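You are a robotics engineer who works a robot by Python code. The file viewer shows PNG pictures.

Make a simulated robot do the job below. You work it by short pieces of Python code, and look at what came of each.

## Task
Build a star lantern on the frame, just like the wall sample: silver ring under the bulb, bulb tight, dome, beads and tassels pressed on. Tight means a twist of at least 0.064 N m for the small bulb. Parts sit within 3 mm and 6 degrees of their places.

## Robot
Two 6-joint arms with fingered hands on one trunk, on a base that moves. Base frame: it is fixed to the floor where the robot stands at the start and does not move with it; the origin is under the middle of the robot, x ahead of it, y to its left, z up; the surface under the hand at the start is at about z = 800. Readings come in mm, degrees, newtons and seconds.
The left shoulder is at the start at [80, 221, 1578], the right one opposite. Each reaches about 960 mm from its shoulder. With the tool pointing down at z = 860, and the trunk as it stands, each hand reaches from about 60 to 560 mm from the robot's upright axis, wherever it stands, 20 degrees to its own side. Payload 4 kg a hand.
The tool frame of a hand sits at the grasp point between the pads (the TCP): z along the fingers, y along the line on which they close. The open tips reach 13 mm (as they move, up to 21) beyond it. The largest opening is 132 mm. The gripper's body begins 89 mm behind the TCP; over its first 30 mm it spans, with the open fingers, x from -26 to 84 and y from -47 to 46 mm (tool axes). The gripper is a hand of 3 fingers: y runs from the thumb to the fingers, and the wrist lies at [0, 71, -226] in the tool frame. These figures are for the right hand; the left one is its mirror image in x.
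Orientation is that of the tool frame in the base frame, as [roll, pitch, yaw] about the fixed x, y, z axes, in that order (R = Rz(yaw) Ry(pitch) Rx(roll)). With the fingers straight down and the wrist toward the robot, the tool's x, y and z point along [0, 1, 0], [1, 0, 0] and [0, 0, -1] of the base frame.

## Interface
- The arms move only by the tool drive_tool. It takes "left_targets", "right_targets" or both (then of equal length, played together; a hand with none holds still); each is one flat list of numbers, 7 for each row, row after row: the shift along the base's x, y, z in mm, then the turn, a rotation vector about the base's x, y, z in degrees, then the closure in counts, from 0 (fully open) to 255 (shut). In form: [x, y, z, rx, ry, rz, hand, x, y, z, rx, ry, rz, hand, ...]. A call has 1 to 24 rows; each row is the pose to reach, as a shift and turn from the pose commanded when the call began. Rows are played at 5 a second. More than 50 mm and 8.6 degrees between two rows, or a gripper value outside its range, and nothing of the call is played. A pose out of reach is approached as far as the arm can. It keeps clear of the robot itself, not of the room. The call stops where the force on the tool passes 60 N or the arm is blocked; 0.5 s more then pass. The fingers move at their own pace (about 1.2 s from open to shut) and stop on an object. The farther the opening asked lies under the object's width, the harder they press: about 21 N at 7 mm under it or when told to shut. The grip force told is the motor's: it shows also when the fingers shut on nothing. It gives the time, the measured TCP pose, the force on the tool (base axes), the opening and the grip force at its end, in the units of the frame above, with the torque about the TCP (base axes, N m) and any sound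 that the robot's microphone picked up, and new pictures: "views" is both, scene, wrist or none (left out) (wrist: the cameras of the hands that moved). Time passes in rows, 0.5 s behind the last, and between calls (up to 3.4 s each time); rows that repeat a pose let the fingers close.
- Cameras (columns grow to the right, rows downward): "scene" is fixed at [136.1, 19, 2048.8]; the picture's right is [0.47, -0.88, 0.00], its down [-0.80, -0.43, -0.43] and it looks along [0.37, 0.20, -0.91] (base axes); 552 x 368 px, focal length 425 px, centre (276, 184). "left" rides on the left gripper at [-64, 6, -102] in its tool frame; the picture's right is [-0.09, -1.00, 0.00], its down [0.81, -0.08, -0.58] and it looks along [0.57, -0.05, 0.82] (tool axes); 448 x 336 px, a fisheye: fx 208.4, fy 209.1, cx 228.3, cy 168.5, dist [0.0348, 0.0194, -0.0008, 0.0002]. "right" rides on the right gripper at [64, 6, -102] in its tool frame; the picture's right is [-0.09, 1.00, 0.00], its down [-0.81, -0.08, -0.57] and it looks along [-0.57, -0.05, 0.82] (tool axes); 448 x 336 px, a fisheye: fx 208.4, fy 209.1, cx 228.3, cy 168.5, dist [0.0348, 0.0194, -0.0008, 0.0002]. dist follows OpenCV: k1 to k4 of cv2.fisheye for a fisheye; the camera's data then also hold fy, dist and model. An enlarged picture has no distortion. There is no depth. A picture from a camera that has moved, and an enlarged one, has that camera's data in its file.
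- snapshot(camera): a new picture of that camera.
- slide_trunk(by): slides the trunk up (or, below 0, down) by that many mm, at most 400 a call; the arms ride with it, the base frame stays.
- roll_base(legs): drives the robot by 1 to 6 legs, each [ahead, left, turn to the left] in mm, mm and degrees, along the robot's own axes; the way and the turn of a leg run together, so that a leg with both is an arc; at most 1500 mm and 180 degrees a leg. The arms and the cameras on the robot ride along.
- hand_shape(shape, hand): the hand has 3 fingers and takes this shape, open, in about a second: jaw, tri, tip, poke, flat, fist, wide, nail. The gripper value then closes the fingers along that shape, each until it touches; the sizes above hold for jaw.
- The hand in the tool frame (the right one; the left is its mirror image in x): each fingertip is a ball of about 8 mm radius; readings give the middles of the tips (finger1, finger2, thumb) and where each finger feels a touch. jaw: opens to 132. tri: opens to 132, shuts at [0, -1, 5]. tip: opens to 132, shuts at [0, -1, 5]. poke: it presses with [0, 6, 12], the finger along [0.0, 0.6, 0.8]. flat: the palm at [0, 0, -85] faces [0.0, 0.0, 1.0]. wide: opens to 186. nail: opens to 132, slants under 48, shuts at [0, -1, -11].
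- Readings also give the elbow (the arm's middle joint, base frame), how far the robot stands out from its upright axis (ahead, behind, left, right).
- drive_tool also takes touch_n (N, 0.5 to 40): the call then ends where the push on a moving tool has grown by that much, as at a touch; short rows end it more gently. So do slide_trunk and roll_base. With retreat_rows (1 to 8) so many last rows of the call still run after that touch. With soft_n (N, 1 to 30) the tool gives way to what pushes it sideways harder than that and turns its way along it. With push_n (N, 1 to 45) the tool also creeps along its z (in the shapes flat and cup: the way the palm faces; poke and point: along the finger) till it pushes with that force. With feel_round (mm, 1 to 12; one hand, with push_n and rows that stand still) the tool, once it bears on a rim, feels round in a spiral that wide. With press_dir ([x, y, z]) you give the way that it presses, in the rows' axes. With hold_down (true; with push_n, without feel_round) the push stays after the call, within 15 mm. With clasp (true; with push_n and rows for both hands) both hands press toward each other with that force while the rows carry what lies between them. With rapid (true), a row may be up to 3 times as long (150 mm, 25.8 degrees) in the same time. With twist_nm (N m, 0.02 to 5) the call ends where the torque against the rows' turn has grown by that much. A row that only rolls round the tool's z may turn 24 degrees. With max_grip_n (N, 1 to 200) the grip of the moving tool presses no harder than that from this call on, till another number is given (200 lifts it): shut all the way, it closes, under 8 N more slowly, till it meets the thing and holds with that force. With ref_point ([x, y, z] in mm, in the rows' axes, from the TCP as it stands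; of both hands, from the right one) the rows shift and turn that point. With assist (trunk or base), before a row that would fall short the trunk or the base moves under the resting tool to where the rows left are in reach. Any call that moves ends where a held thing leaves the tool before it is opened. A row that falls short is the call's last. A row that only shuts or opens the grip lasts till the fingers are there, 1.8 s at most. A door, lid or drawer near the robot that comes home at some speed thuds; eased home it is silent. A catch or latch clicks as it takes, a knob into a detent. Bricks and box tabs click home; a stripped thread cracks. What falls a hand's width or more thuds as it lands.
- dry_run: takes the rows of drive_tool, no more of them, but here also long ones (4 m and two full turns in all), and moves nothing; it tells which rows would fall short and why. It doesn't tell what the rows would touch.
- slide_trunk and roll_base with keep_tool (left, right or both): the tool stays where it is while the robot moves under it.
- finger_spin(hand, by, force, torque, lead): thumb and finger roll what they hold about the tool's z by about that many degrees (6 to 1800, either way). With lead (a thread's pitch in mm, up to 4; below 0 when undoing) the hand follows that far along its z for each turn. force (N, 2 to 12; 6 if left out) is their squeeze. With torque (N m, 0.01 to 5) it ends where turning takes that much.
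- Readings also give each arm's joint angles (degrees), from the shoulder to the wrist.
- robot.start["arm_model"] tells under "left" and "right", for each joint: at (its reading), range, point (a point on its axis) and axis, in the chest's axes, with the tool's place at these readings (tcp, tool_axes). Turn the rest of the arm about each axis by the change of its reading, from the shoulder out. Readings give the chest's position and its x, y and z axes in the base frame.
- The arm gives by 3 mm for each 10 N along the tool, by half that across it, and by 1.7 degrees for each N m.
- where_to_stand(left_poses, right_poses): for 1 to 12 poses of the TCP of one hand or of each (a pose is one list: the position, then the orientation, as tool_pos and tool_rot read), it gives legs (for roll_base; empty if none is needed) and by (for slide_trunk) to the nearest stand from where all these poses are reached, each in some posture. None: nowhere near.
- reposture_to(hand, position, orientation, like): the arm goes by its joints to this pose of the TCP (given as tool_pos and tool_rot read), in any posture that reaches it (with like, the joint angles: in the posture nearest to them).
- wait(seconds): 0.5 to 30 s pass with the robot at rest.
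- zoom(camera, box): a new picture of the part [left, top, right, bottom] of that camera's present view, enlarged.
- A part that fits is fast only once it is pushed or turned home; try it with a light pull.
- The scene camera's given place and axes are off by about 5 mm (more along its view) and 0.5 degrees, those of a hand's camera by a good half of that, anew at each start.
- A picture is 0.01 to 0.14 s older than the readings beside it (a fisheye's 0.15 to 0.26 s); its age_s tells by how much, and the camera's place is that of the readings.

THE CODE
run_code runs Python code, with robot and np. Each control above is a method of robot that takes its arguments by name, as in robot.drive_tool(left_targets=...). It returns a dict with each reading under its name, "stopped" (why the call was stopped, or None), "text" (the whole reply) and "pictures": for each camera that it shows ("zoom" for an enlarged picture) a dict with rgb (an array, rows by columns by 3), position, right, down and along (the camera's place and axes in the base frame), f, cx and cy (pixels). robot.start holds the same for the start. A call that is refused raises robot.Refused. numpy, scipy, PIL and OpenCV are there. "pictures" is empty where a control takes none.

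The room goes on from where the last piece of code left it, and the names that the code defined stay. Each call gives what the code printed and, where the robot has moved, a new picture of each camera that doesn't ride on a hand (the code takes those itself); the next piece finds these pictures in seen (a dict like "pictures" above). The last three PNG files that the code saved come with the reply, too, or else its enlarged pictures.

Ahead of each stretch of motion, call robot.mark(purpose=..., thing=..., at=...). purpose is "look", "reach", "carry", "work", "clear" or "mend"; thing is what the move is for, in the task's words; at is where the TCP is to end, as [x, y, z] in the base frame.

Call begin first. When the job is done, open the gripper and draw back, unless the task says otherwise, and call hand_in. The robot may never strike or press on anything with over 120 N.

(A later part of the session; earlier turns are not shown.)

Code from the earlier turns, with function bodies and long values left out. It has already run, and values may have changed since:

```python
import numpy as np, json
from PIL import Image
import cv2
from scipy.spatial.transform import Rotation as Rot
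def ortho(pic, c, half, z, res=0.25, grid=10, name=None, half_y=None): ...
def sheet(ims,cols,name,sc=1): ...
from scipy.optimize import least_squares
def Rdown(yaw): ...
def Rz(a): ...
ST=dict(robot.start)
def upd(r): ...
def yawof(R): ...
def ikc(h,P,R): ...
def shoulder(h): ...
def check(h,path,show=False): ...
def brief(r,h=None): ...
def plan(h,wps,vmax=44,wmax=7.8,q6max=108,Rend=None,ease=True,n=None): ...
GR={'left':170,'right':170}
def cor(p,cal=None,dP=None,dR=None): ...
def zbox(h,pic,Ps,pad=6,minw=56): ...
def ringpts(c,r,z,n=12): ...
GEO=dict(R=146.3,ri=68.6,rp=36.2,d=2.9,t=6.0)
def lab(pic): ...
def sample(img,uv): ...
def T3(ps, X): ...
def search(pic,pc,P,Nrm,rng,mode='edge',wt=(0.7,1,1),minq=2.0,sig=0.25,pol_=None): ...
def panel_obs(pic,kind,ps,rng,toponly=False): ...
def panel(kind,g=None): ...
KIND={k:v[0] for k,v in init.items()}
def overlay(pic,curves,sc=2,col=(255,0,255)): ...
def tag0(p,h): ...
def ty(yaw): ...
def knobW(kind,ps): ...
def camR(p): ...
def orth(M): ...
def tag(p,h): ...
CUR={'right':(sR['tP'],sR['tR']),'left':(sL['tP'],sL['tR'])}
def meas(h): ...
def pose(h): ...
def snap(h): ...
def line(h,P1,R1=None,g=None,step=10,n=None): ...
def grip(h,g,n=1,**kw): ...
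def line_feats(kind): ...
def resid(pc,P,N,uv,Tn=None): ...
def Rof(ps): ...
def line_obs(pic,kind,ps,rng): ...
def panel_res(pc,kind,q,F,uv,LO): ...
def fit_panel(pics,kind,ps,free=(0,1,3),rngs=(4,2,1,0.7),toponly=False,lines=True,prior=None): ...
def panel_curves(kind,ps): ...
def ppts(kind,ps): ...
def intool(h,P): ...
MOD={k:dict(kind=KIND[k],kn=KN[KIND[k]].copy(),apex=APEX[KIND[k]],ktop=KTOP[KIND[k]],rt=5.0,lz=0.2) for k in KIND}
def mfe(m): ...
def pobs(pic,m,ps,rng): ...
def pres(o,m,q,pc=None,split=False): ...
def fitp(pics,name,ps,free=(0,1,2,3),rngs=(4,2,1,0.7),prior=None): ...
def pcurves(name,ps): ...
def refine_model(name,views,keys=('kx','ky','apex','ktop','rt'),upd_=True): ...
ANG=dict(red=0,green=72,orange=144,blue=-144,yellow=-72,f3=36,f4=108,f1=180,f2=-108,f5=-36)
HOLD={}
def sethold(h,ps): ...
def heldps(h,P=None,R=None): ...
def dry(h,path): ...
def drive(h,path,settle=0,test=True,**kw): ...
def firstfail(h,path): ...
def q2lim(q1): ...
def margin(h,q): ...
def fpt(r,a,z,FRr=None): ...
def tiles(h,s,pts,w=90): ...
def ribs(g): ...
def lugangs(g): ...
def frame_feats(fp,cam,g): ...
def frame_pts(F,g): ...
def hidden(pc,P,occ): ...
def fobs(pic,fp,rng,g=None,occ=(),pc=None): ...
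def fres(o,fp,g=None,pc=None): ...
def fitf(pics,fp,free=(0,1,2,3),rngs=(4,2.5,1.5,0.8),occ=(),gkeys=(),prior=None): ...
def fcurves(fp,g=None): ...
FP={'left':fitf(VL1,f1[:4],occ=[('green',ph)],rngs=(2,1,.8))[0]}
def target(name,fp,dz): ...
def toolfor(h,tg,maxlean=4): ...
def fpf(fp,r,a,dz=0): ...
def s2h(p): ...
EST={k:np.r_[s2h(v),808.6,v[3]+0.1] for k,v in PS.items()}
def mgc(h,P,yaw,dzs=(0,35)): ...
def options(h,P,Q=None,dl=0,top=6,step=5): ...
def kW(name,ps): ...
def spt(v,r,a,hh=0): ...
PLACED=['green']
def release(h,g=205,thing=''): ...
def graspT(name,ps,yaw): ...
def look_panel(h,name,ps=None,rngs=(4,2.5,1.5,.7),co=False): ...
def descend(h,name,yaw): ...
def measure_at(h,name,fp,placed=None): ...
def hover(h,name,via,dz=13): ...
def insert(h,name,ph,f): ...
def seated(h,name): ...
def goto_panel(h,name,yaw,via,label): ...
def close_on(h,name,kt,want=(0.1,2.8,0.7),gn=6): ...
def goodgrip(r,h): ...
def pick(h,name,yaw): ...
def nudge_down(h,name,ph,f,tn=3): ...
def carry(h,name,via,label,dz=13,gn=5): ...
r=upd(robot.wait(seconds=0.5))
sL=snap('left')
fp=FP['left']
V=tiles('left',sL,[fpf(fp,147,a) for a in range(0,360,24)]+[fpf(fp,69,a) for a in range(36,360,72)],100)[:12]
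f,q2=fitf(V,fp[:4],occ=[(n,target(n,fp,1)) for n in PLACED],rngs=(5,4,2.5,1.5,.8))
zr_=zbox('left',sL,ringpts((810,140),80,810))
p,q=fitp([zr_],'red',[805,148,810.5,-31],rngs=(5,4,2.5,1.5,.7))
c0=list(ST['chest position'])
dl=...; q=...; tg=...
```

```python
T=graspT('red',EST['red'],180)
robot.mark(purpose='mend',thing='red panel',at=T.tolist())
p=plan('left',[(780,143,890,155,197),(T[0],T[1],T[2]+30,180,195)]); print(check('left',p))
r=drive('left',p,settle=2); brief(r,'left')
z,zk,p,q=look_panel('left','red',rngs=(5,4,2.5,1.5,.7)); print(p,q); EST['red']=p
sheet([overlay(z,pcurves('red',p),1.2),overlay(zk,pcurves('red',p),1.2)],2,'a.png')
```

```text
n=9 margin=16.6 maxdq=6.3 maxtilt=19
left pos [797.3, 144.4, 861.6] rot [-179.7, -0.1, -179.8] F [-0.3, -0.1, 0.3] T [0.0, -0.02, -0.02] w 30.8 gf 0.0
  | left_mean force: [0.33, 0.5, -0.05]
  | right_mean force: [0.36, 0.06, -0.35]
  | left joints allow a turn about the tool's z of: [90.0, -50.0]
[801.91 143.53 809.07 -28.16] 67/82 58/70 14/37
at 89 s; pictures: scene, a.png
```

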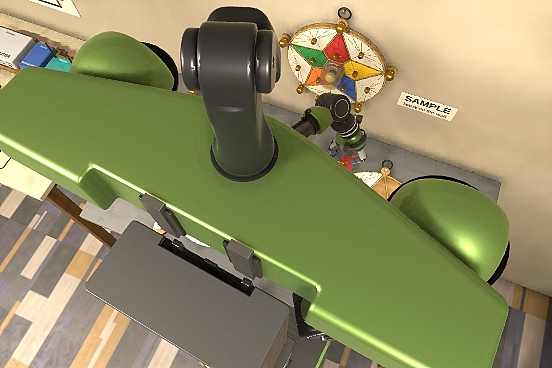

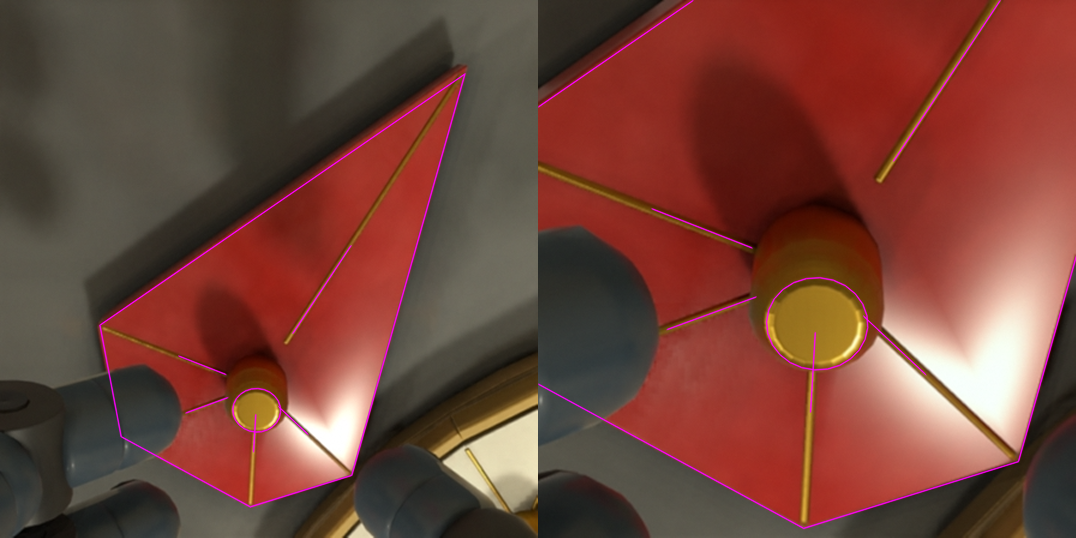

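```python
GC=251
def close_on(h,name,kt,want=(0.1,2.8,0.2),gn=6):
    P,R=pose(h); d=np.array(kt)-want; d[np.abs(d)<[0.4,0.7,0.7]]=0
    P1=P+R@d; path=([(P1,R,GR[h])] if d.any() else [])+[(P1,R,GC)]*4
    r=drive(h,path,max_grip_n=gn); brief(r,h); print(r[h+'_fingertips'])
    s=snap(h); e=np.r_[EST[name][:4],0,0]
    z=zbox(h,s,ppts(KIND[name],e),pad=10); zk=zbox(h,s,[T3(e,[[*MOD[name]['kn'],12]])[0]],minw=75)
    p,q=fitp([z,zk],name,e,free=range(6),rngs=(4,3,2,1,.7)); sethold(h,p)
    print('held',p,q,'knob top in tool',intool(h,T3(p,[[*MOD[name]['kn'],MOD[name]['ktop']]])[0]))
    sheet([overlay(z,pcurves(name,p),1.2),overlay(zk,pcurves(name,p),1.2)],2,'a.png')
    return z,zk,p,r
def hover(h,name,via,dz=13):
    Pt,Rt=toolfor(h,target(name,FP[h],dz)); P,R=pose(h); y0=yawof(R); g=GR[h]
    y0+=360*np.round((via[0][3]-y0)/360); yt=yawof(Rt); yt+=360*np.round((via[-1][3]-yt)/360)
    p=plan(h,[(P[0],P[1],P[2]+22,y0,g)]+[(*v,g) for v in via]+[(Pt[0],Pt[1],Pt[2]+14,yt,g),(*Pt,yt,g)],Rend=Rt,q6max=Q6)
    print(check(h,p),dry(h,p)); return p,Pt
Q6=111
def carry(h,name,via,label,dz=13):
    p,Pt=hover(h,name,via,dz)
    robot.mark(purpose='carry',thing=label,at=(Pt-[0,0,12]).tolist())
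    r=drive(h,p,settle=3); brief(r,h)
    if r['stopped']: return None,None
    s,zh,ph,f,V=measure_at(h,name,FP[h])
    sheet([overlay(zh,pcurves(name,ph)+fcurves(f),1.5)],1,'a.png'); return ph,f
def insert(h,name,ph,f):
    FP[h]=f; sethold(h,ph); g=GR[h]
    P1,R1=toolfor(h,target(name,f,10.5)); P2,_=toolfor(h,target(name,f,-3))
    path=line(h,P1,R1,n=2); path+=[(P1+(P2-P1)*a,R1,g) for a in np.arange(1,6)/5]
    r=drive(h,path,settle=1,touch_n=2.5); brief(r,h); return r
def nudge_down(h,name,ph,f,tn=3):
    FP[h]=f; sethold(h,ph); P,R=pose(h); d=ph[:4]-target(name,f,0); d[3]=(d[3]+180)%360-180; g=GR[h]
    P1=P-[d[0],d[1],0]; P2=P1-[0,0,d[2]+3]; R1=Rz(-d[3])@R
    r=drive(h,[(P1,R1,g)]+[(P1+(P2-P1)*a,R1,g) for a in np.arange(1,5)/4],settle=1,touch_n=tn); brief(r,h); return r
print(pick('left','red',180))
```

```text
left pos [797.4, 144.9, 829.9] rot [179.6, 0.1, -179.8] F [-0.1, -0.1, 0.0] T [0.0, 0.0, 0.0] w 26.1 gf 0.1
  | left_mean force: [0.15, -0.02, -0.43]
  | right_mean force: [0.03, 0.14, 0.09]
  | left joints allow a turn about the tool's z of: [290.0, -50.0]
[803.22 144.48 810.95 -28.3 ] 71/75 41/47 18/42 knob top in tool [-1.73  2.71 -1.57]
left pos [799.6, 144.9, 831.9] rot [179.6, 0.1, -179.8] F [-0.7, -0.4, -0.2] T [-0.01, -0.03, 0.01] w 4.2 gf 4.6
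  | left_mean force: [-0.21, -0.02, 0.18]
  | left_touch: [[-5.6, 5.9, 5.5], [6.2, 6.8, 4.7], [0.3, -4.0, 4.9]]
  | right_mean force: [-0.02, 0.02, 0.1]
  | left joints allow a turn about the tool's z of: [290.0, -50.0]
[[-11.7, 10.4, 4.4], [12.1, 9.9, 5.1], [0.3, -11.9, 4.2]]
held [803.47 144.81 813.3  -26.96   0.63  -1.66] 59/59 16/17 22/34 knob top in tool [ 1.13  3.62 -0.5 ]
True
at 93 s; pictures: scene, a.png
```

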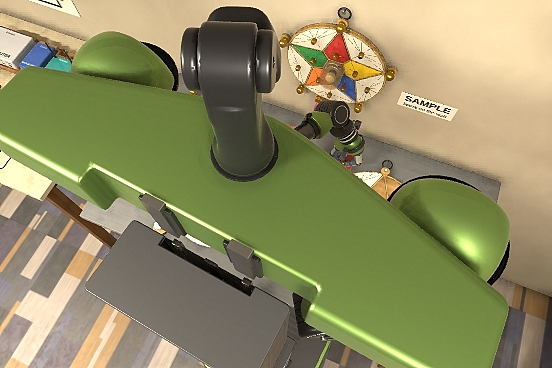

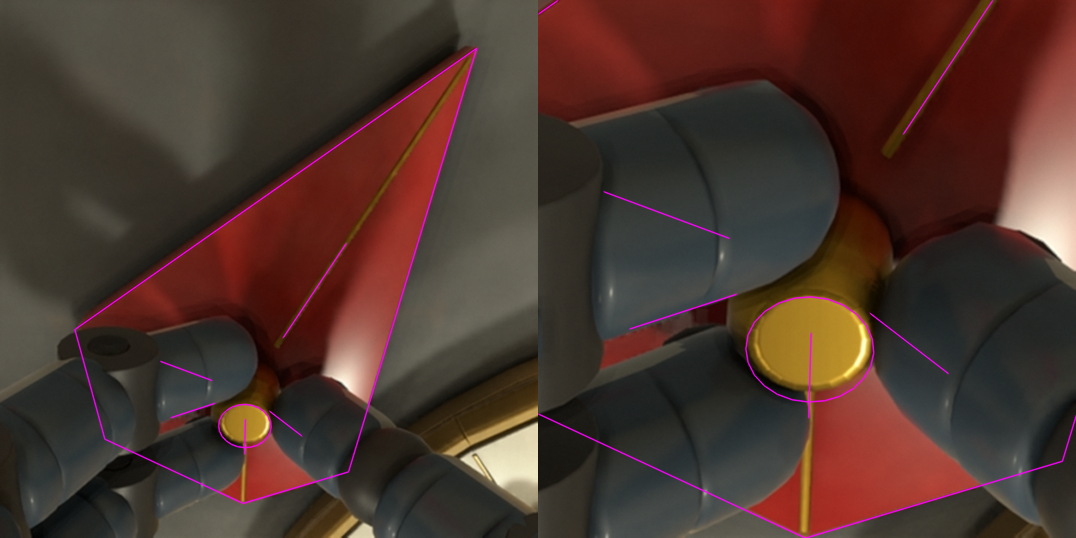

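```python
def pobs(pic,m,ps,rng):
    pc=cor(pic); R=Rof(ps); F,uv=panel_obs(pic,m['kind'],ps,rng); L,Kt=mfe(m)
    _,ok1,uv1,prof,s=search(pic,pc,T3(ps,L[0]),L[1]@R.T,rng,mode='line',minq=3)
    c=sample(lab(pic),uv1); ok1&=c[:,2]>12
    _,ok2,uv2,_,_=search(pic,pc,T3(ps,Kt[0]),Kt[1]@R.T,min(rng,1.5),minq=4,sig=0.12)
    return dict(pic=pic,F=F,uv=uv,ok1=ok1,uv1=uv1[ok1],ok2=ok2,uv2=uv2[ok2])
_fitp=fitp
def fitp(pics,name,ps,free=(0,1,2,3),rngs=(4,2,1,0.7),prior=None):
    m=MOD[name]; ps=np.array(ps,float); free=list(free)
    if max(free)>3 and len(ps)==4: ps=np.r_[ps,0,0]
    for rng in rngs:
        ob=[pobs(p,m,ps,rng) for p in pics]; pcs=[cor(p) for p in pics]; p0=ps.copy()
        def f(v):
            q=ps.copy(); q[free]=v; o=[(q-p0)*0.02]
            for x,pc in zip(ob,pcs):
                a,b,c=pres(x,m,q,pc,True); o+=[a,b,c*0.35]
            if prior is not None: o.append(prior(q))
            return np.concatenate(o)
        s=least_squares(f,ps[free],loss='cauchy',f_scale=max(0.15,rng/6)); ps[free]=s.x
    sp=[np.concatenate(x) for x in zip(*[pres(x,m,ps,split=True) for x in ob])]
    return ps,' '.join('%d/%d'%((np.abs(r)<0.25).sum(),len(r)) for r in sp)
s=snap('left'); e=heldps('left'); z=zbox('left',s,ppts('kite',e),pad=10); zk=zbox('left',s,[T3(e,[[-5.5,0,12]])[0]],minw=75)
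p,q=fitp([z,zk],'red',e,free=range(6),rngs=(2,1,.7)); print(e,p,q); sethold('left',p)
ph,f=carry('left','red',[(785,100,880,192)],'red panel')
```

```text
[803.47 144.81 813.3  -26.96   0.63  -1.66] [803.44 144.81 813.21 -26.94   0.29  -1.57] 63/63 19/19 21/38
n=7 margin=13.3 maxdq=12.8 maxtilt=1 (True, 'every row is in reach')
left pos [749.6, 1.3, 851.5] rot [-179.9, -1.2, -146.1] F [-0.9, 0.0, 0.6] T [-0.01, -0.01, 0.01] w 4.0 gf 6.2
  | left_mean force: [-0.28, 0.03, -0.29]
  | left_touch: [[-6.2, 7.6, 5.1], [7.3, 6.7, 5.1], [0.2, -3.2, 5.4]]
  | right_mean force: [0.14, 0.17, 0.09]
  | left joints allow a turn about the tool's z of: [110.0, 0.0]
held [751.93   5.16 831.29   7.95   1.02  -0.29] 66/66 16/16 18/29 | expected [752.19   4.53 830.87   6.87   0.14  -0.15]
frame [681.01  -3.43 818.23   6.68] 239/273 | held-target [-0.88  0.18 13.06  1.27]
at 96 s; pictures: scene, a.png
```

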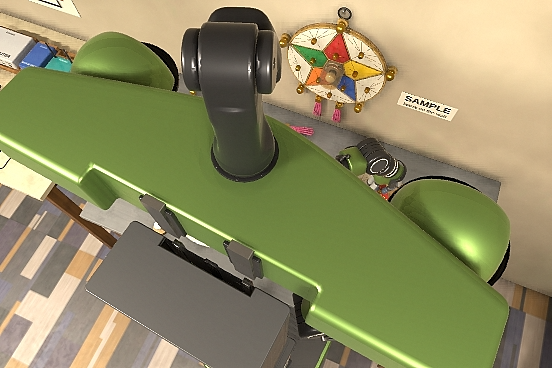

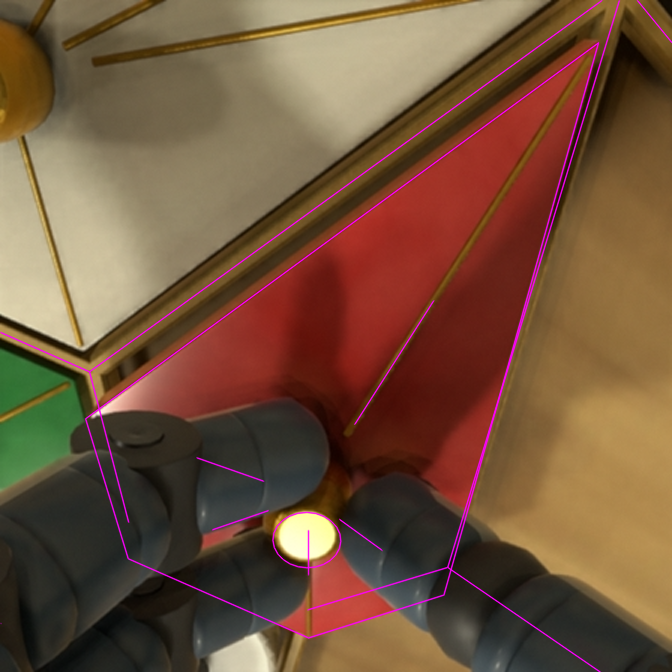

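```python
r=insert('left','red',ph,f)
zh,ph,f=seated('left','red')
sheet([overlay(zh,pcurves('red',ph),1.5)],1,'a.png')
```

```text
left pos [751.9, 2.3, 839.1] rot [-179.3, -2.2, -147.5] F [1.2, -0.2, -0.8] T [-0.02, 0.01, 0.01] w 4.1 gf 5.7
STOPPED: stopped in row 8 (left hand): the force on the tool changed by as much as was asked; the commanded pose now lies on the row's line, as far along as the tool got
  | left_touch: [[-5.3, 6.7, 4.6], [7.0, 7.2, 4.5], [-0.1, -3.2, 4.1]]
  | left joints allow a turn about the tool's z of: [100.0, -10.0]
  | stopped in row 8 (left hand): the force on the tool changed by as much as was asked; the commanded pose now lies on the row's line, as far along as the tool got
held [753.28   4.65 820.97   7.06   1.15  -0.93] 61/61 16/16 16/28 | expected [753.4    4.17 821.02   6.36  -0.07   0.15]
frame [680.85  -3.77 820.25   6.66] 243/268 | held-target [0.62 0.02 0.72 0.39]
at 99 s; pictures: scene, a.png
```

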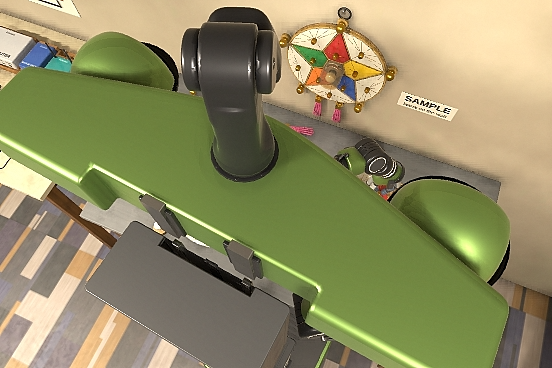

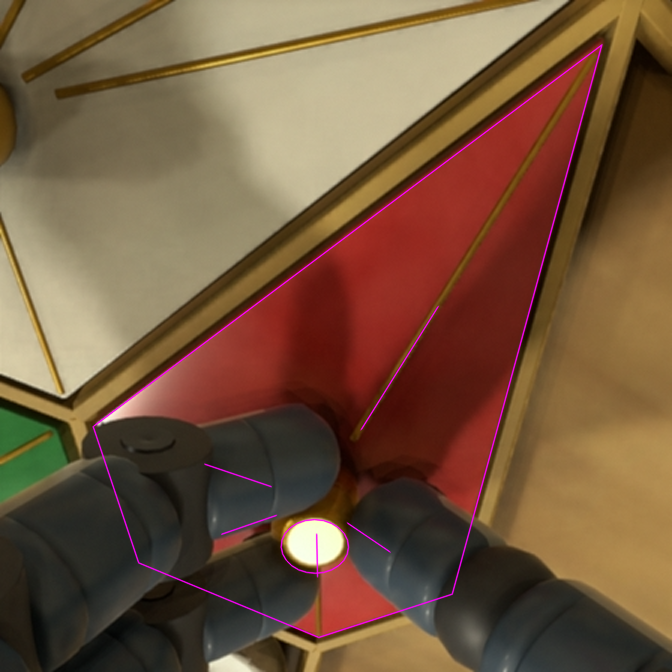

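```python
def toolfor(h,tg,maxlean=3):
    o,M=HOLD[h]; R=Rz(tg[3])@M.T
    E=Rot.from_matrix(R@Rdown(yawof(R)).T).as_rotvec(); a=np.degrees(np.linalg.norm(E))
    k=0 if a<1.8 else min(0.6,maxlean/a)
    R=Rot.from_rotvec(E*k).as_matrix()@Rdown(yawof(R))
    return np.array(tg[:3])-R@o,R
FP['left']=np.array([681.0,-4.6,819.0,6.75])
PLACED.append('red'); 
P,R=pose('left'); T=graspT('yellow',EST['yellow'],260)
for via in ([(720,120,910,220),(640,400,920,243),(540,580,905,256)],[(730,120,910,218),(690,400,920,240),(570,590,905,256)]):
    p=plan('left',[(P[0],P[1],P[2]+30,212,205)]+[(*v,198) for v in via]+[(T[0],T[1],T[2]+30,260,195)]); print(check('left',p),dry('left',p))
```

```text
n=19 margin=-2.7 maxdq=10.2 maxtilt=2 (False, "left hand would fall short: row 12, 13, 14, 15, 16, 17, 18, 19 (row 12: the arm would meet the robot's body; short by 29.0 mm and 2.0 degrees; another posture of the arm reaches the last pose; with assist the robot looks for a place from which the rows are in reach)")
n=20 margin=8.5 maxdq=9.9 maxtilt=2 (True, 'every row is in reach')
at 99 s; pictures: scene
```

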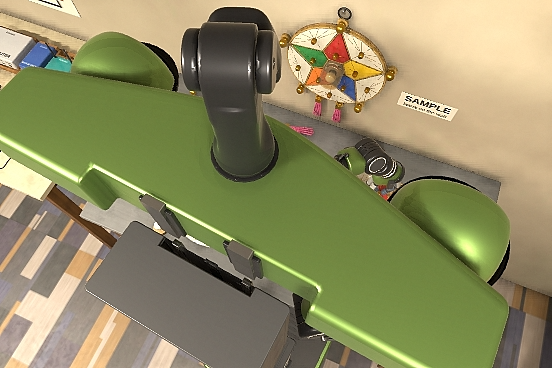

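```python
r=release('left',thing='red panel')
z,zk,p,q=goto_panel('left','yellow',260,via,'yellow panel')
ok=pick('left','yellow',260); print(ok)
if ok:
    p,Pt=hover('left','yellow',[(560,590,890,252),(690,400,900,228),(715,60,900,195)])
```

```text
n=20 margin=8.5 maxdq=9.9 maxtilt=2
left pos [461.9, 557.1, 858.9] rot [-179.7, 0.3, -99.9] F [-0.7, 1.1, 1.0] T [0.02, 0.0, 0.0] w 30.1 gf 0.0
  | left_mean force: [-0.39, -0.25, -0.25]
  | right_mean force: [0.48, -0.15, -0.04]
  | left joints allow a turn about the tool's z of: [40.0, -50.0]
est [463.78 558.15 808.6    7.97] seen [460.74 556.05 808.09   7.33] 63/80 49/65 24/43
left pos [458.8, 554.8, 829.4] rot [179.9, 0.0, -100.0] F [-0.3, -0.3, -0.1] T [-0.02, 0.02, -0.01] w 26.5 gf 0.1
  | left_mean force: [-0.51, 0.12, -0.17]
  | right_mean force: [-0.16, -0.1, 0.05]
  | left joints allow a turn about the tool's z of: [50.0, -50.0]
[462.84 553.92 808.44   7.49] 53/67 26/32 27/51 knob top in tool [1.64 0.95 0.22]
left pos [459.3, 553.2, 829.5] rot [179.9, 0.1, -100.1] F [-0.9, -0.3, 3.5] T [0.03, 0.05, 0.01] w 5.8 gf 5.8
  | left_mean force: [0.23, 0.14, 2.72]
  | left_touch: [[-6.6, 9.7, 11.1], -, [-2.5, -5.0, 5.3]]
  | right_mean force: [0.11, -0.42, -0.16]
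  | left joints allow a turn about the tool's z of: [50.0, -50.0]
[[-12.7, 12.8, 5.3], [12.2, 4.5, 3.1], [0.7, -11.3, 3.3]]
held [462.93 553.21 806.39   8.99   0.26  -2.17] 54/55 12/18 37/43 knob top in tool [0.74 3.25 3.22]
False
at 109 s; pictures: scene, a.png
```

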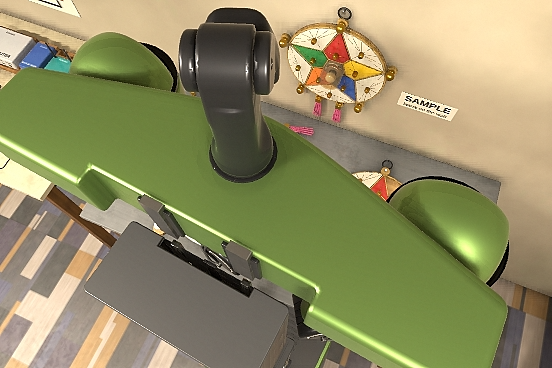

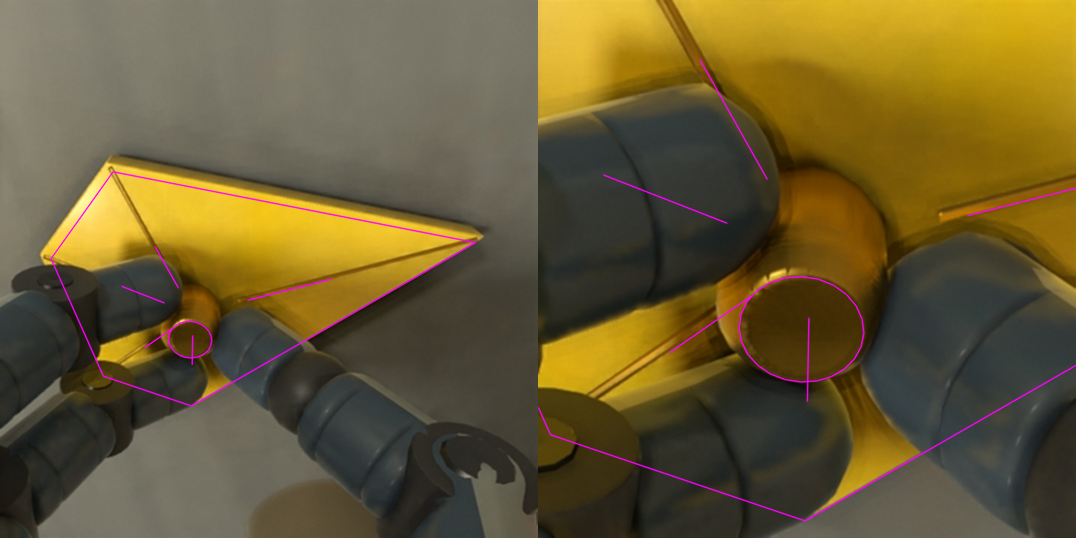

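```python
s=snap('left'); e=EST['yellow']
z=zbox('left',s,ppts('kite',e),pad=10); zk=zbox('left',s,[T3(e,[[-5.5,0,12]])[0]],minw=75)
def multi(pics,name,e,free=(0,1,2,3),dzs=(0,2.5,5,-2.5),rngs=(2,1.2,.7)):
    o=np.asarray(cor(pics[0])['position']); res=[]
    for dz in dzs:
        e2=np.array(e,float); k=T3(e2,[[*MOD[name]['kn'],MOD[name]['ktop']]])[0]; e2[:3]+=(o-k)*dz/(o[2]-k[2])
        p,q=fitp(pics,name,e2,free=free,rngs=rngs); res.append((sum(int(t.split('/')[0]) for t in q.split()[:2]),p,q))
    res.sort(key=lambda t:-t[0]); return res
R_=multi([z,zk],'yellow',[462.9,553.2,808.4,8.])
for x in R_: print(x)
p=R_[0][1]; print(intool('left',T3(p,[[*MOD['yellow']['kn'],21.1]])[0]))
sheet([overlay(z,pcurves('yellow',p),2)],2,'a.png')
```

```text
(62, array([462.93, 553.68, 808.1 ,   8.39]), '49/57 13/16 17/49')
(62, array([462.95, 553.67, 808.1 ,   8.41]), '49/55 13/17 17/47')
(61, array([462.92, 553.68, 808.09,   8.39]), '48/57 13/16 18/52')
(59, array([462.88, 553.71, 808.08,   8.34]), '48/54 11/13 18/52')
[-0.01  2.58  1.28]
at 109 s; pictures: a.png
```

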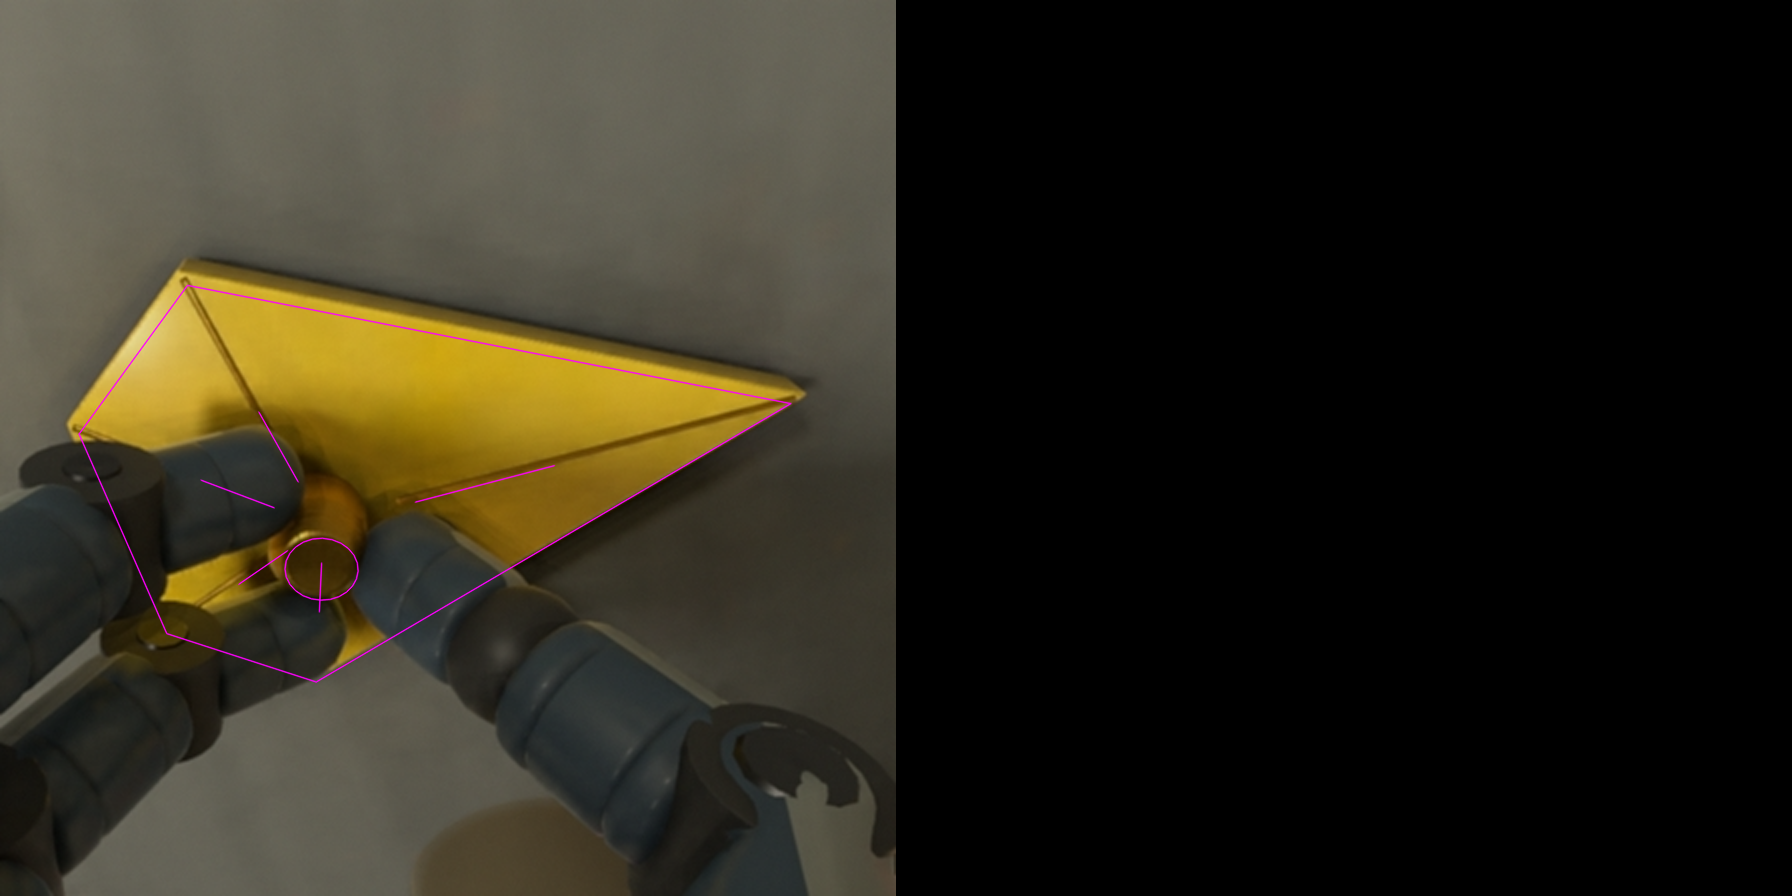

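```python
def dbg(pic,name,p,rng=2,sc=2):
    o=pobs(pic,MOD[name],p,rng); poly=panel(KIND[name])[0]; b=np.c_[poly,np.full(len(poly),-GEO['t'])]
    im=overlay(pic,pcurves(name,p)+[T3(p,np.r_[b,b[:1]])],sc)
    for uv,c in((o['uv'],(0,0,255)),(o['uv1'],(255,0,0))):
        for u,v in uv: cv2.circle(im,(int(u*sc),int(v*sc)),2,c,-1)
    return im
Image.fromarray(dbg(z,'yellow',p,3,2.5)[250:900]).save('a.png')
print(cor(z)['position'],z['f'],z['cx'],z['cy'],z['rgb'].shape)
```

```text
[465.56 615.87 929.4 ] 416.7 170.1 305.2 (448, 448, 3)
at 109 s; pictures: a.png
```

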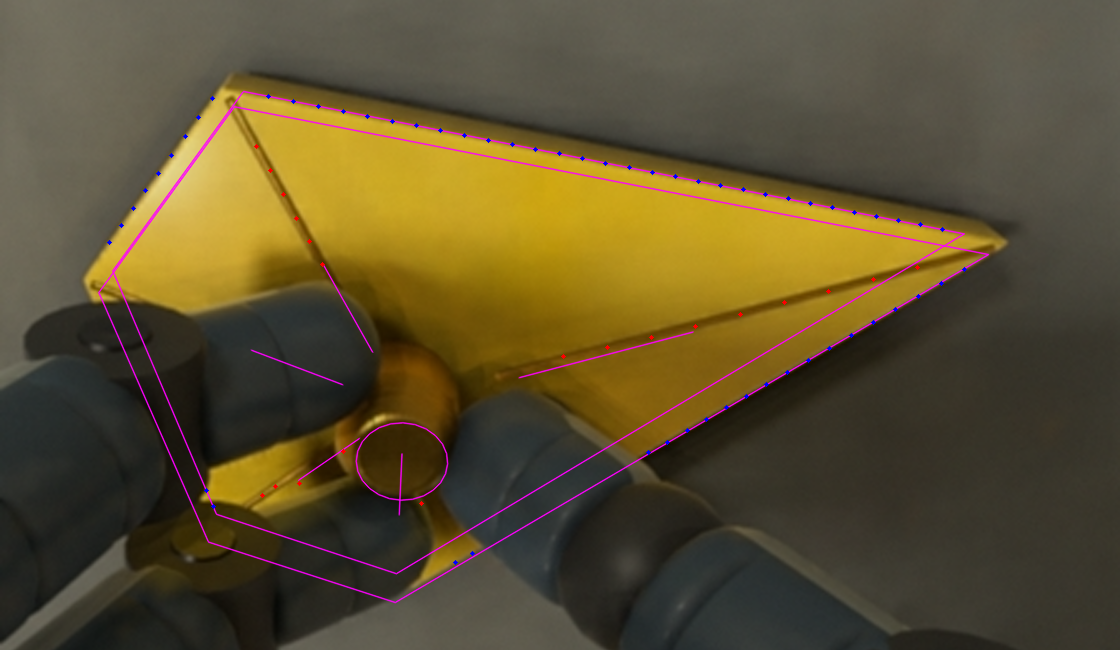

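```python
def panel_feats(kind,ps,cam,poly=None):
    poly=panel(kind)[0] if poly is None else poly; F=[]; n=len(poly)
    camo=Rof(ps).T@(np.asarray(cam)-np.array(ps[:3]))
    for i in range(n):
        a,b=poly[i],poly[(i+1)%n]; L=np.linalg.norm(b-a); nr=np.array([(b-a)[1],-(b-a)[0]])/L
        for u in np.linspace(3/L,1-3/L,max(int(L/3),3)):
            p=a+(b-a)*u; wd=nr@(camo[:2]-p)/camo[2]*GEO['t']
            if wd<0.3: F.append((i,u,0,nr[0],nr[1]))
            elif wd>0.9: F+=[(i,u,0,nr[0],nr[1]),(i,u,1,nr[0],nr[1])]
            else: F.append((i,u,0.6,nr[0],nr[1]))
    return np.array(F)
R_=multi([z,zk],'yellow',[462.9,553.2,808.4,8.],rngs=(3,2,1,.6))
for x in R_: print(x)
p=R_[0][1]; kt=intool('left',T3(p,[[*MOD['yellow']['kn'],21.1]])[0]); print(kt); EST['yellow']=p
Image.fromarray(dbg(z,'yellow',p,0.6,2)[200:750]).save('a.png')
```

```text
(104, array([462.8 , 556.78, 812.17,   8.29]), '86/91 18/24 19/54')
(104, array([462.8 , 556.78, 812.17,   8.29]), '86/91 18/24 19/54')
(104, array([462.8 , 556.78, 812.17,   8.29]), '86/91 18/24 19/54')
(57, array([462.8 , 553.83, 808.19,   8.22]), '49/56 8/11 24/51')
[-3.04  3.28 -2.79]
at 109 s; pictures: a.png
```

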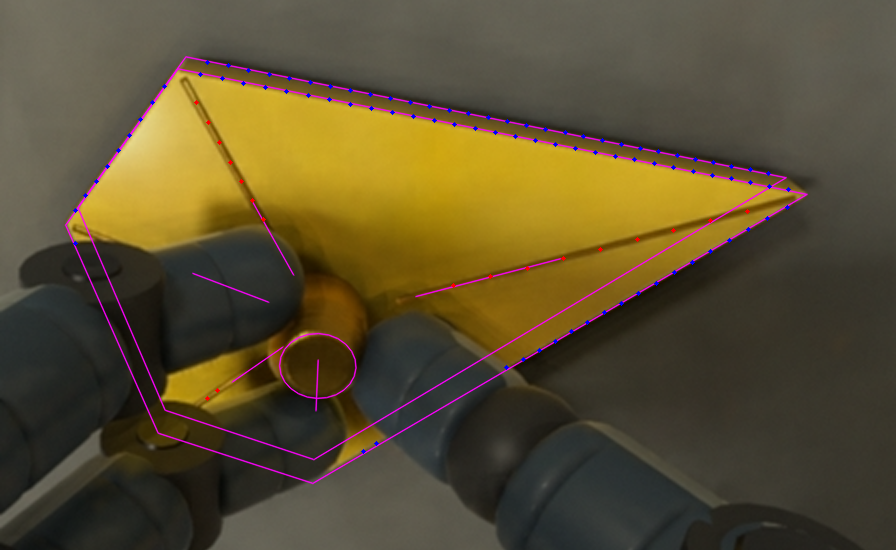

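```python
def look_panel(h,name,ps=None,rngs=(3,2,1,.6),co=False):
    ps=EST[name] if ps is None else ps
    s=snap(h); z=zbox(h,s,ppts(KIND[name],ps),pad=10); zk=zbox(h,s,[T3(ps,[[*MOD[name]['kn'],12]])[0]],minw=75)
    p,q=fitp([z,zk],name,ps[:4],rngs=(5,3.5))
    _,p,q=multi([z,zk],name,p,dzs=(0,3,-3),rngs=(2.5,1.5,1,.6))[0]; return z,zk,p,q
def held_fit(pics,name,e):
    best=None
    for dth in (0,-4,4):
        e2=np.array(e,float); k0=kW(name,e2); e2[3]+=dth; e2[:3]+=k0-kW(name,e2)
        p,q=fitp(pics,name,e2,free=(0,1,3),rngs=(4,3,2)); sc=sum(int(t.split('/')[0]) for t in q.split()[:2])
        if best is None or sc>best[0]: best=(sc,p,q)
    pr=lambda q:np.array([q[4],q[5]])*0.25
    o=np.asarray(cor(pics[0])['position']); res=[]; e=best[1]
    for dz in(0,2.5,-2.5):
        e2=np.array(e,float); k=T3(e2,[[*MOD[name]['kn'],MOD[name]['ktop']]])[0]; e2[:3]+=(o-k)*dz/(o[2]-k[2])
        p,q=fitp(pics,name,e2,free=range(6),rngs=(2.5,1.5,1,.6),prior=pr); res.append((sum(int(t.split('/')[0]) for t in q.split()[:2]),p,q))
    res.sort(key=lambda t:-t[0]); return res[0][1:]
def close_on(h,name,kt,want=(0.1,2.8,-0.1),gn=6):
    P,R=pose(h); d=np.array(kt)-want; d[np.abs(d)<[0.4,0.7,0.7]]=0
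    P1=P+R@d; path=([(P1,R,GR[h])] if d.any() else [])+[(P1,R,GC)]*4
    r=drive(h,path,max_grip_n=gn); brief(r,h); print(r[h+'_fingertips'])
    s=snap(h); e=np.r_[EST[name][:4],0,0]
    z=zbox(h,s,ppts(KIND[name],e),pad=10); zk=zbox(h,s,[T3(e,[[*MOD[name]['kn'],12]])[0]],minw=75)
    p,q=held_fit([z,zk],name,e); sethold(h,p)
    print('held',p,q,'knob top in tool',intool(h,T3(p,[[*MOD[name]['kn'],MOD[name]['ktop']]])[0]))
    sheet([overlay(z,pcurves(name,p),1.2),overlay(zk,pcurves(name,p),1.2)],2,'a.png')
    return z,zk,p,r
def measure_at(h,name,fp,placed=None):
    placed=PLACED if placed is None else placed
    s=snap(h); e=heldps(h); zh=zbox(h,s,ppts(KIND[name],e)); zk=zbox(h,s,[T3(e,[[*MOD[name]['kn'],15]])[0]],minw=75)
    ph,q=held_fit([zh,zk],name,e)
    a=ANG[name]; pts=[fpf(fp,147,a+d) for d in(0,36,-36,18,-18,54,-54,72,-72)]+[fpf(fp,69,a+d) for d in(36,-36,0,72,-72,108,-108)]+[fpf(fp,140,a+d) for d in(108,-108,144,-144,180)]
    V=tiles(h,s,pts,100)[:12]
    f,q2=fitf(V,fp[:4],occ=[(name,ph)]+[(n,target(n,fp,1)) for n in placed],rngs=(5,4,2.5,1.5,.8))
    tg=target(name,f,0); d=ph[:4]-tg; d[3]=(d[3]+180)%360-180
    print('held',ph,q,'| expected',e); print('frame',f,q2,'| held-target',d)
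    return s,zh,ph,f,V
GZ={'kite':21.0,'fan':16.7}
P,R=pose('left'); P1=P+R@(kt-[0.1,2.8,0.0])+[0,0,0.6]
robot.mark(purpose='mend',thing='yellow panel',at=P1.tolist())
r=drive('left',[(P+[0,0,3.4],R,220),(P+[0,0,3.4],R,212),(P1,R,212)],settle=3); brief(r,'left')
z,zk,p,q=look_panel('left','yellow'); EST['yellow']=p; kt=intool('left',T3(p,[[*MOD['yellow']['kn'],21.1]])[0]); print(p,q,kt)
if abs(kt[0])<3 and abs(kt[2])<3:
    z,zk,p,r=close_on('left','yellow',kt); print(goodgrip(r,'left'))
```

```text
left pos [458.8, 555.8, 831.7] rot [179.9, 0.0, -100.1] F [-0.2, 0.6, -1.1] T [0.04, 0.03, 0.0] w 22.8 gf 0.0
  | left_mean force: [-0.41, 0.17, 0.08]
  | right_mean force: [0.24, -0.19, -0.02]
  | left joints allow a turn about the tool's z of: [50.0, -50.0]
[461.32 556.95 812.26   9.73] 97/110 24/34 29/48 [0.27 2.84 0.65]
left pos [460.5, 557.5, 830.8] rot [179.9, 0.0, -100.1] F [-0.1, 0.1, 0.0] T [0.0, 0.01, -0.02] w 4.4 gf 5.9
  | left_mean force: [0.37, -0.14, 0.05]
  | left_touch: [[-6.0, 6.5, 4.8], [6.1, 6.3, 5.6], [-0.2, -4.2, 4.1]]
  | right_mean force: [-0.09, -0.37, -0.24]
  | left joints allow a turn about the tool's z of: [50.0, -50.0]
[[-11.5, 8.8, 5.0], [12.6, 11.2, 4.8], [-0.7, -9.4, 4.6]]
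held [462.44 556.9  813.09  10.09  -0.01  -0.83] 93/97 20/25 31/48 knob top in tool [ 0.65  4.09 -2.09]
True
at 113 s; pictures: scene, a.png
```

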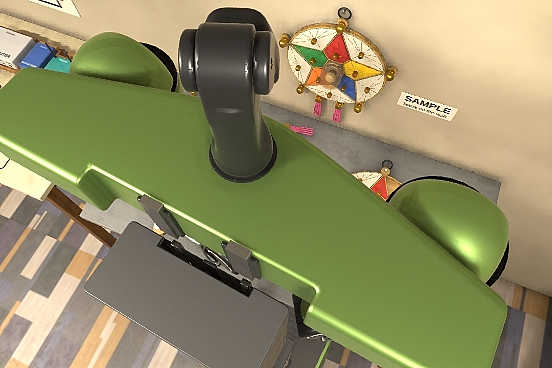

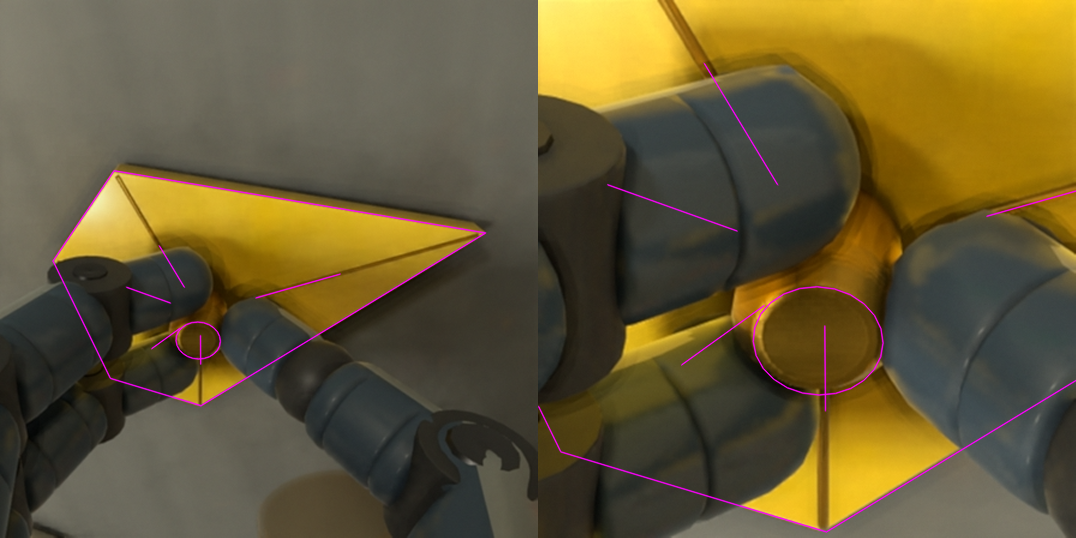

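```python
def hover(h,name,via,dz=13):
    Pt,Rt=toolfor(h,target(name,FP[h],dz)); P,R=pose(h); y0=yawof(R); g=GR[h]
    y0+=360*np.round((via[0][3]-y0)/360); yt=yawof(Rt); yt+=360*np.round((via[-1][3]-yt)/360)
    p=plan(h,[(P[0],P[1],P[2]+22,y0,g)]+[(*v,g) for v in via]+[(Pt[0],Pt[1],Pt[2]+24,yt,g),(*Pt,yt,g)],Rend=Rt,q6max=Q6)
    print(check(h,p),dry(h,p)); return p,Pt
ph,f=carry('left','yellow',[(560,595,890,252),(690,400,895,228),(712,20,895,191)],'yellow panel')
```

```text
n=22 margin=11.3 maxdq=10.2 maxtilt=0 (True, 'every row is in reach')
left pos [708.9, -70.9, 848.8] rot [-180.0, 0.0, -175.4] F [-0.1, -0.1, 0.4] T [0.0, -0.01, 0.0] w 4.2 gf 5.9
  | left_mean force: [0.23, -0.28, -0.41]
  | left_touch: [[-7.4, 5.3, 4.9], [6.2, 6.5, 5.1], [-1.3, -4.1, 4.4]]
  | right_mean force: [0.09, -0.09, -0.08]
  | left joints allow a turn about the tool's z of: [70.0, -30.0]
held [711.25 -72.1  831.54 -65.41  -1.1   -0.45] 93/98 7/14 21/39 | expected [711.04 -72.14 831.2  -65.25  -0.82  -0.38]
frame [682.19  -3.85 818.44   6.58] 283/347 | held-target [-1.01 -2.5  13.11  0.01]
at 119 s; pictures: scene, a.png
```

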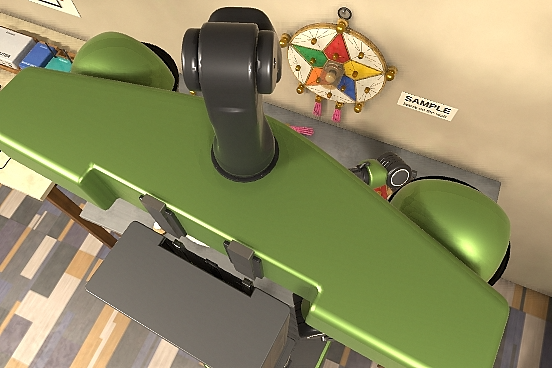

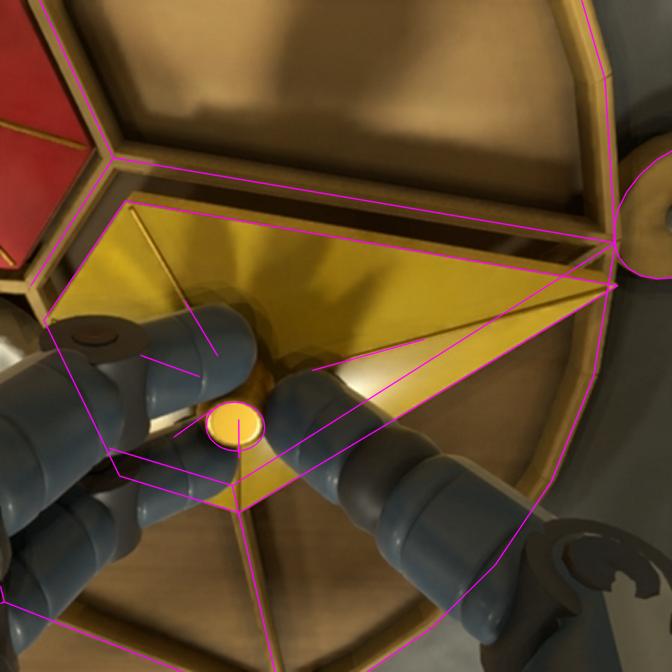

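```python
r=insert('left','yellow',ph,f)
zh,ph,f=seated('left','yellow')
sheet([overlay(zh,pcurves('yellow',ph),1.3)],1,'a.png')
```

```text
left pos [710.6, -66.1, 838.1] rot [179.9, 0.0, -175.4] F [-0.6, -0.4, 1.4] T [0.02, -0.04, 0.01] w 4.1 gf 5.6
STOPPED: stopped in row 8 (left hand): the force on the tool changed by as much as was asked; the commanded pose now lies on the row's line, as far along as the tool got
  | left_touch: [[-7.0, 6.2, 6.4], [6.1, 7.3, 4.5], [0.1, -2.9, 4.4]]
  | left joints allow a turn about the tool's z of: [60.0, -30.0]
  | stopped in row 8 (left hand): the force on the tool changed by as much as was asked; the commanded pose now lies on the row's line, as far along as the tool got
held [712.27 -67.64 818.98 -64.61  -1.13  -1.57] 94/95 11/17 8/35 | expected [712.06 -67.99 819.85 -65.34  -1.11  -0.55]
frame [682.61  -3.31 817.71   6.52] 260/368 | held-target [-0.35  1.44  1.26  0.86]
at 122 s; pictures: scene, a.png
```

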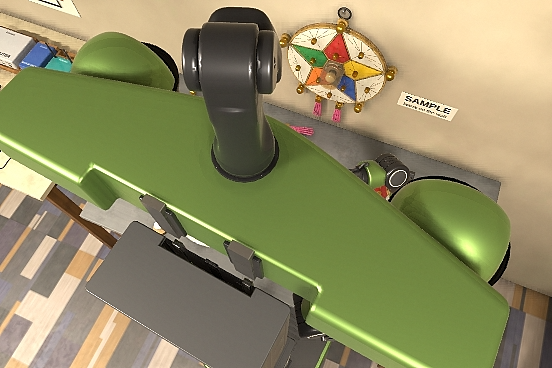

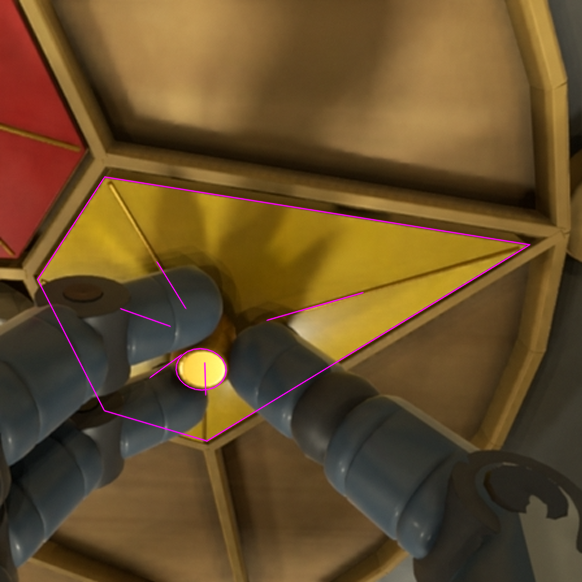

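```python
PLACED.append('yellow'); r=release('left',thing='yellow panel')
print(ST['trunk travel left (down, up)'])
P,R=pose('left'); robot.mark(purpose='clear',thing='yellow panel',at=(P+[0,0,92]).tolist())
r=upd(robot.slide_trunk(by=92)); brief(r); print(r['chest position'],r['trunk travel left (down, up)'])
for h in CUR: CUR[h]=(CUR[h][0]+[0,0,92],CUR[h][1])
for k in('orange','f1','f2','f5'): EST[k][2]=812
for n,h in [('orange','left'),('f2','left')]:
    tg=target(n,FP['left'],1); dl=(tg[3]-EST[n][3]+180)%360-180
    print(' ',n,h,round(dl),options(h,kW(n,EST[n])+[0,0,21],kW(n,tg)+[0,0,21],dl,top=8))
```

```text
[-743.0, 97.0]
left pos [710.7, -67.4, 928.7] rot [-180.0, 0.0, -175.4] F [0.8, -0.4, -0.2] T [-0.01, 0.0, 0.02] w 26.6 gf 0.1
right pos [439.4, -302.2, 951.3] rot [-179.8, -0.3, 125.0] F [-1.1, 0.2, 0.2] T [0.04, 0.01, -0.02] w 33.4 gf 0.1
[276.1, 150.6, 1582.7] [-835.0, 5.0]
  orange left 134 [(31, 175, 75, -68), (28, -180, 79, -64), (26, -15, -68, 60), (24, 160, 65, -80), (21, -165, 91, -53), (19, 0, -57, 72), (19, -30, -79, 49), (17, 145, 54, -93)]
  f2 left 5 [(38, -95, 93, -92), (31, -110, 81, -107), (30, -80, 108, -80), (22, -125, 69, -125), (21, -65, 126, -68), (16, 85, -44, 44), (14, -140, 58, -149), (13, -50, 151, -56)]
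at 124 s; pictures: scene
```

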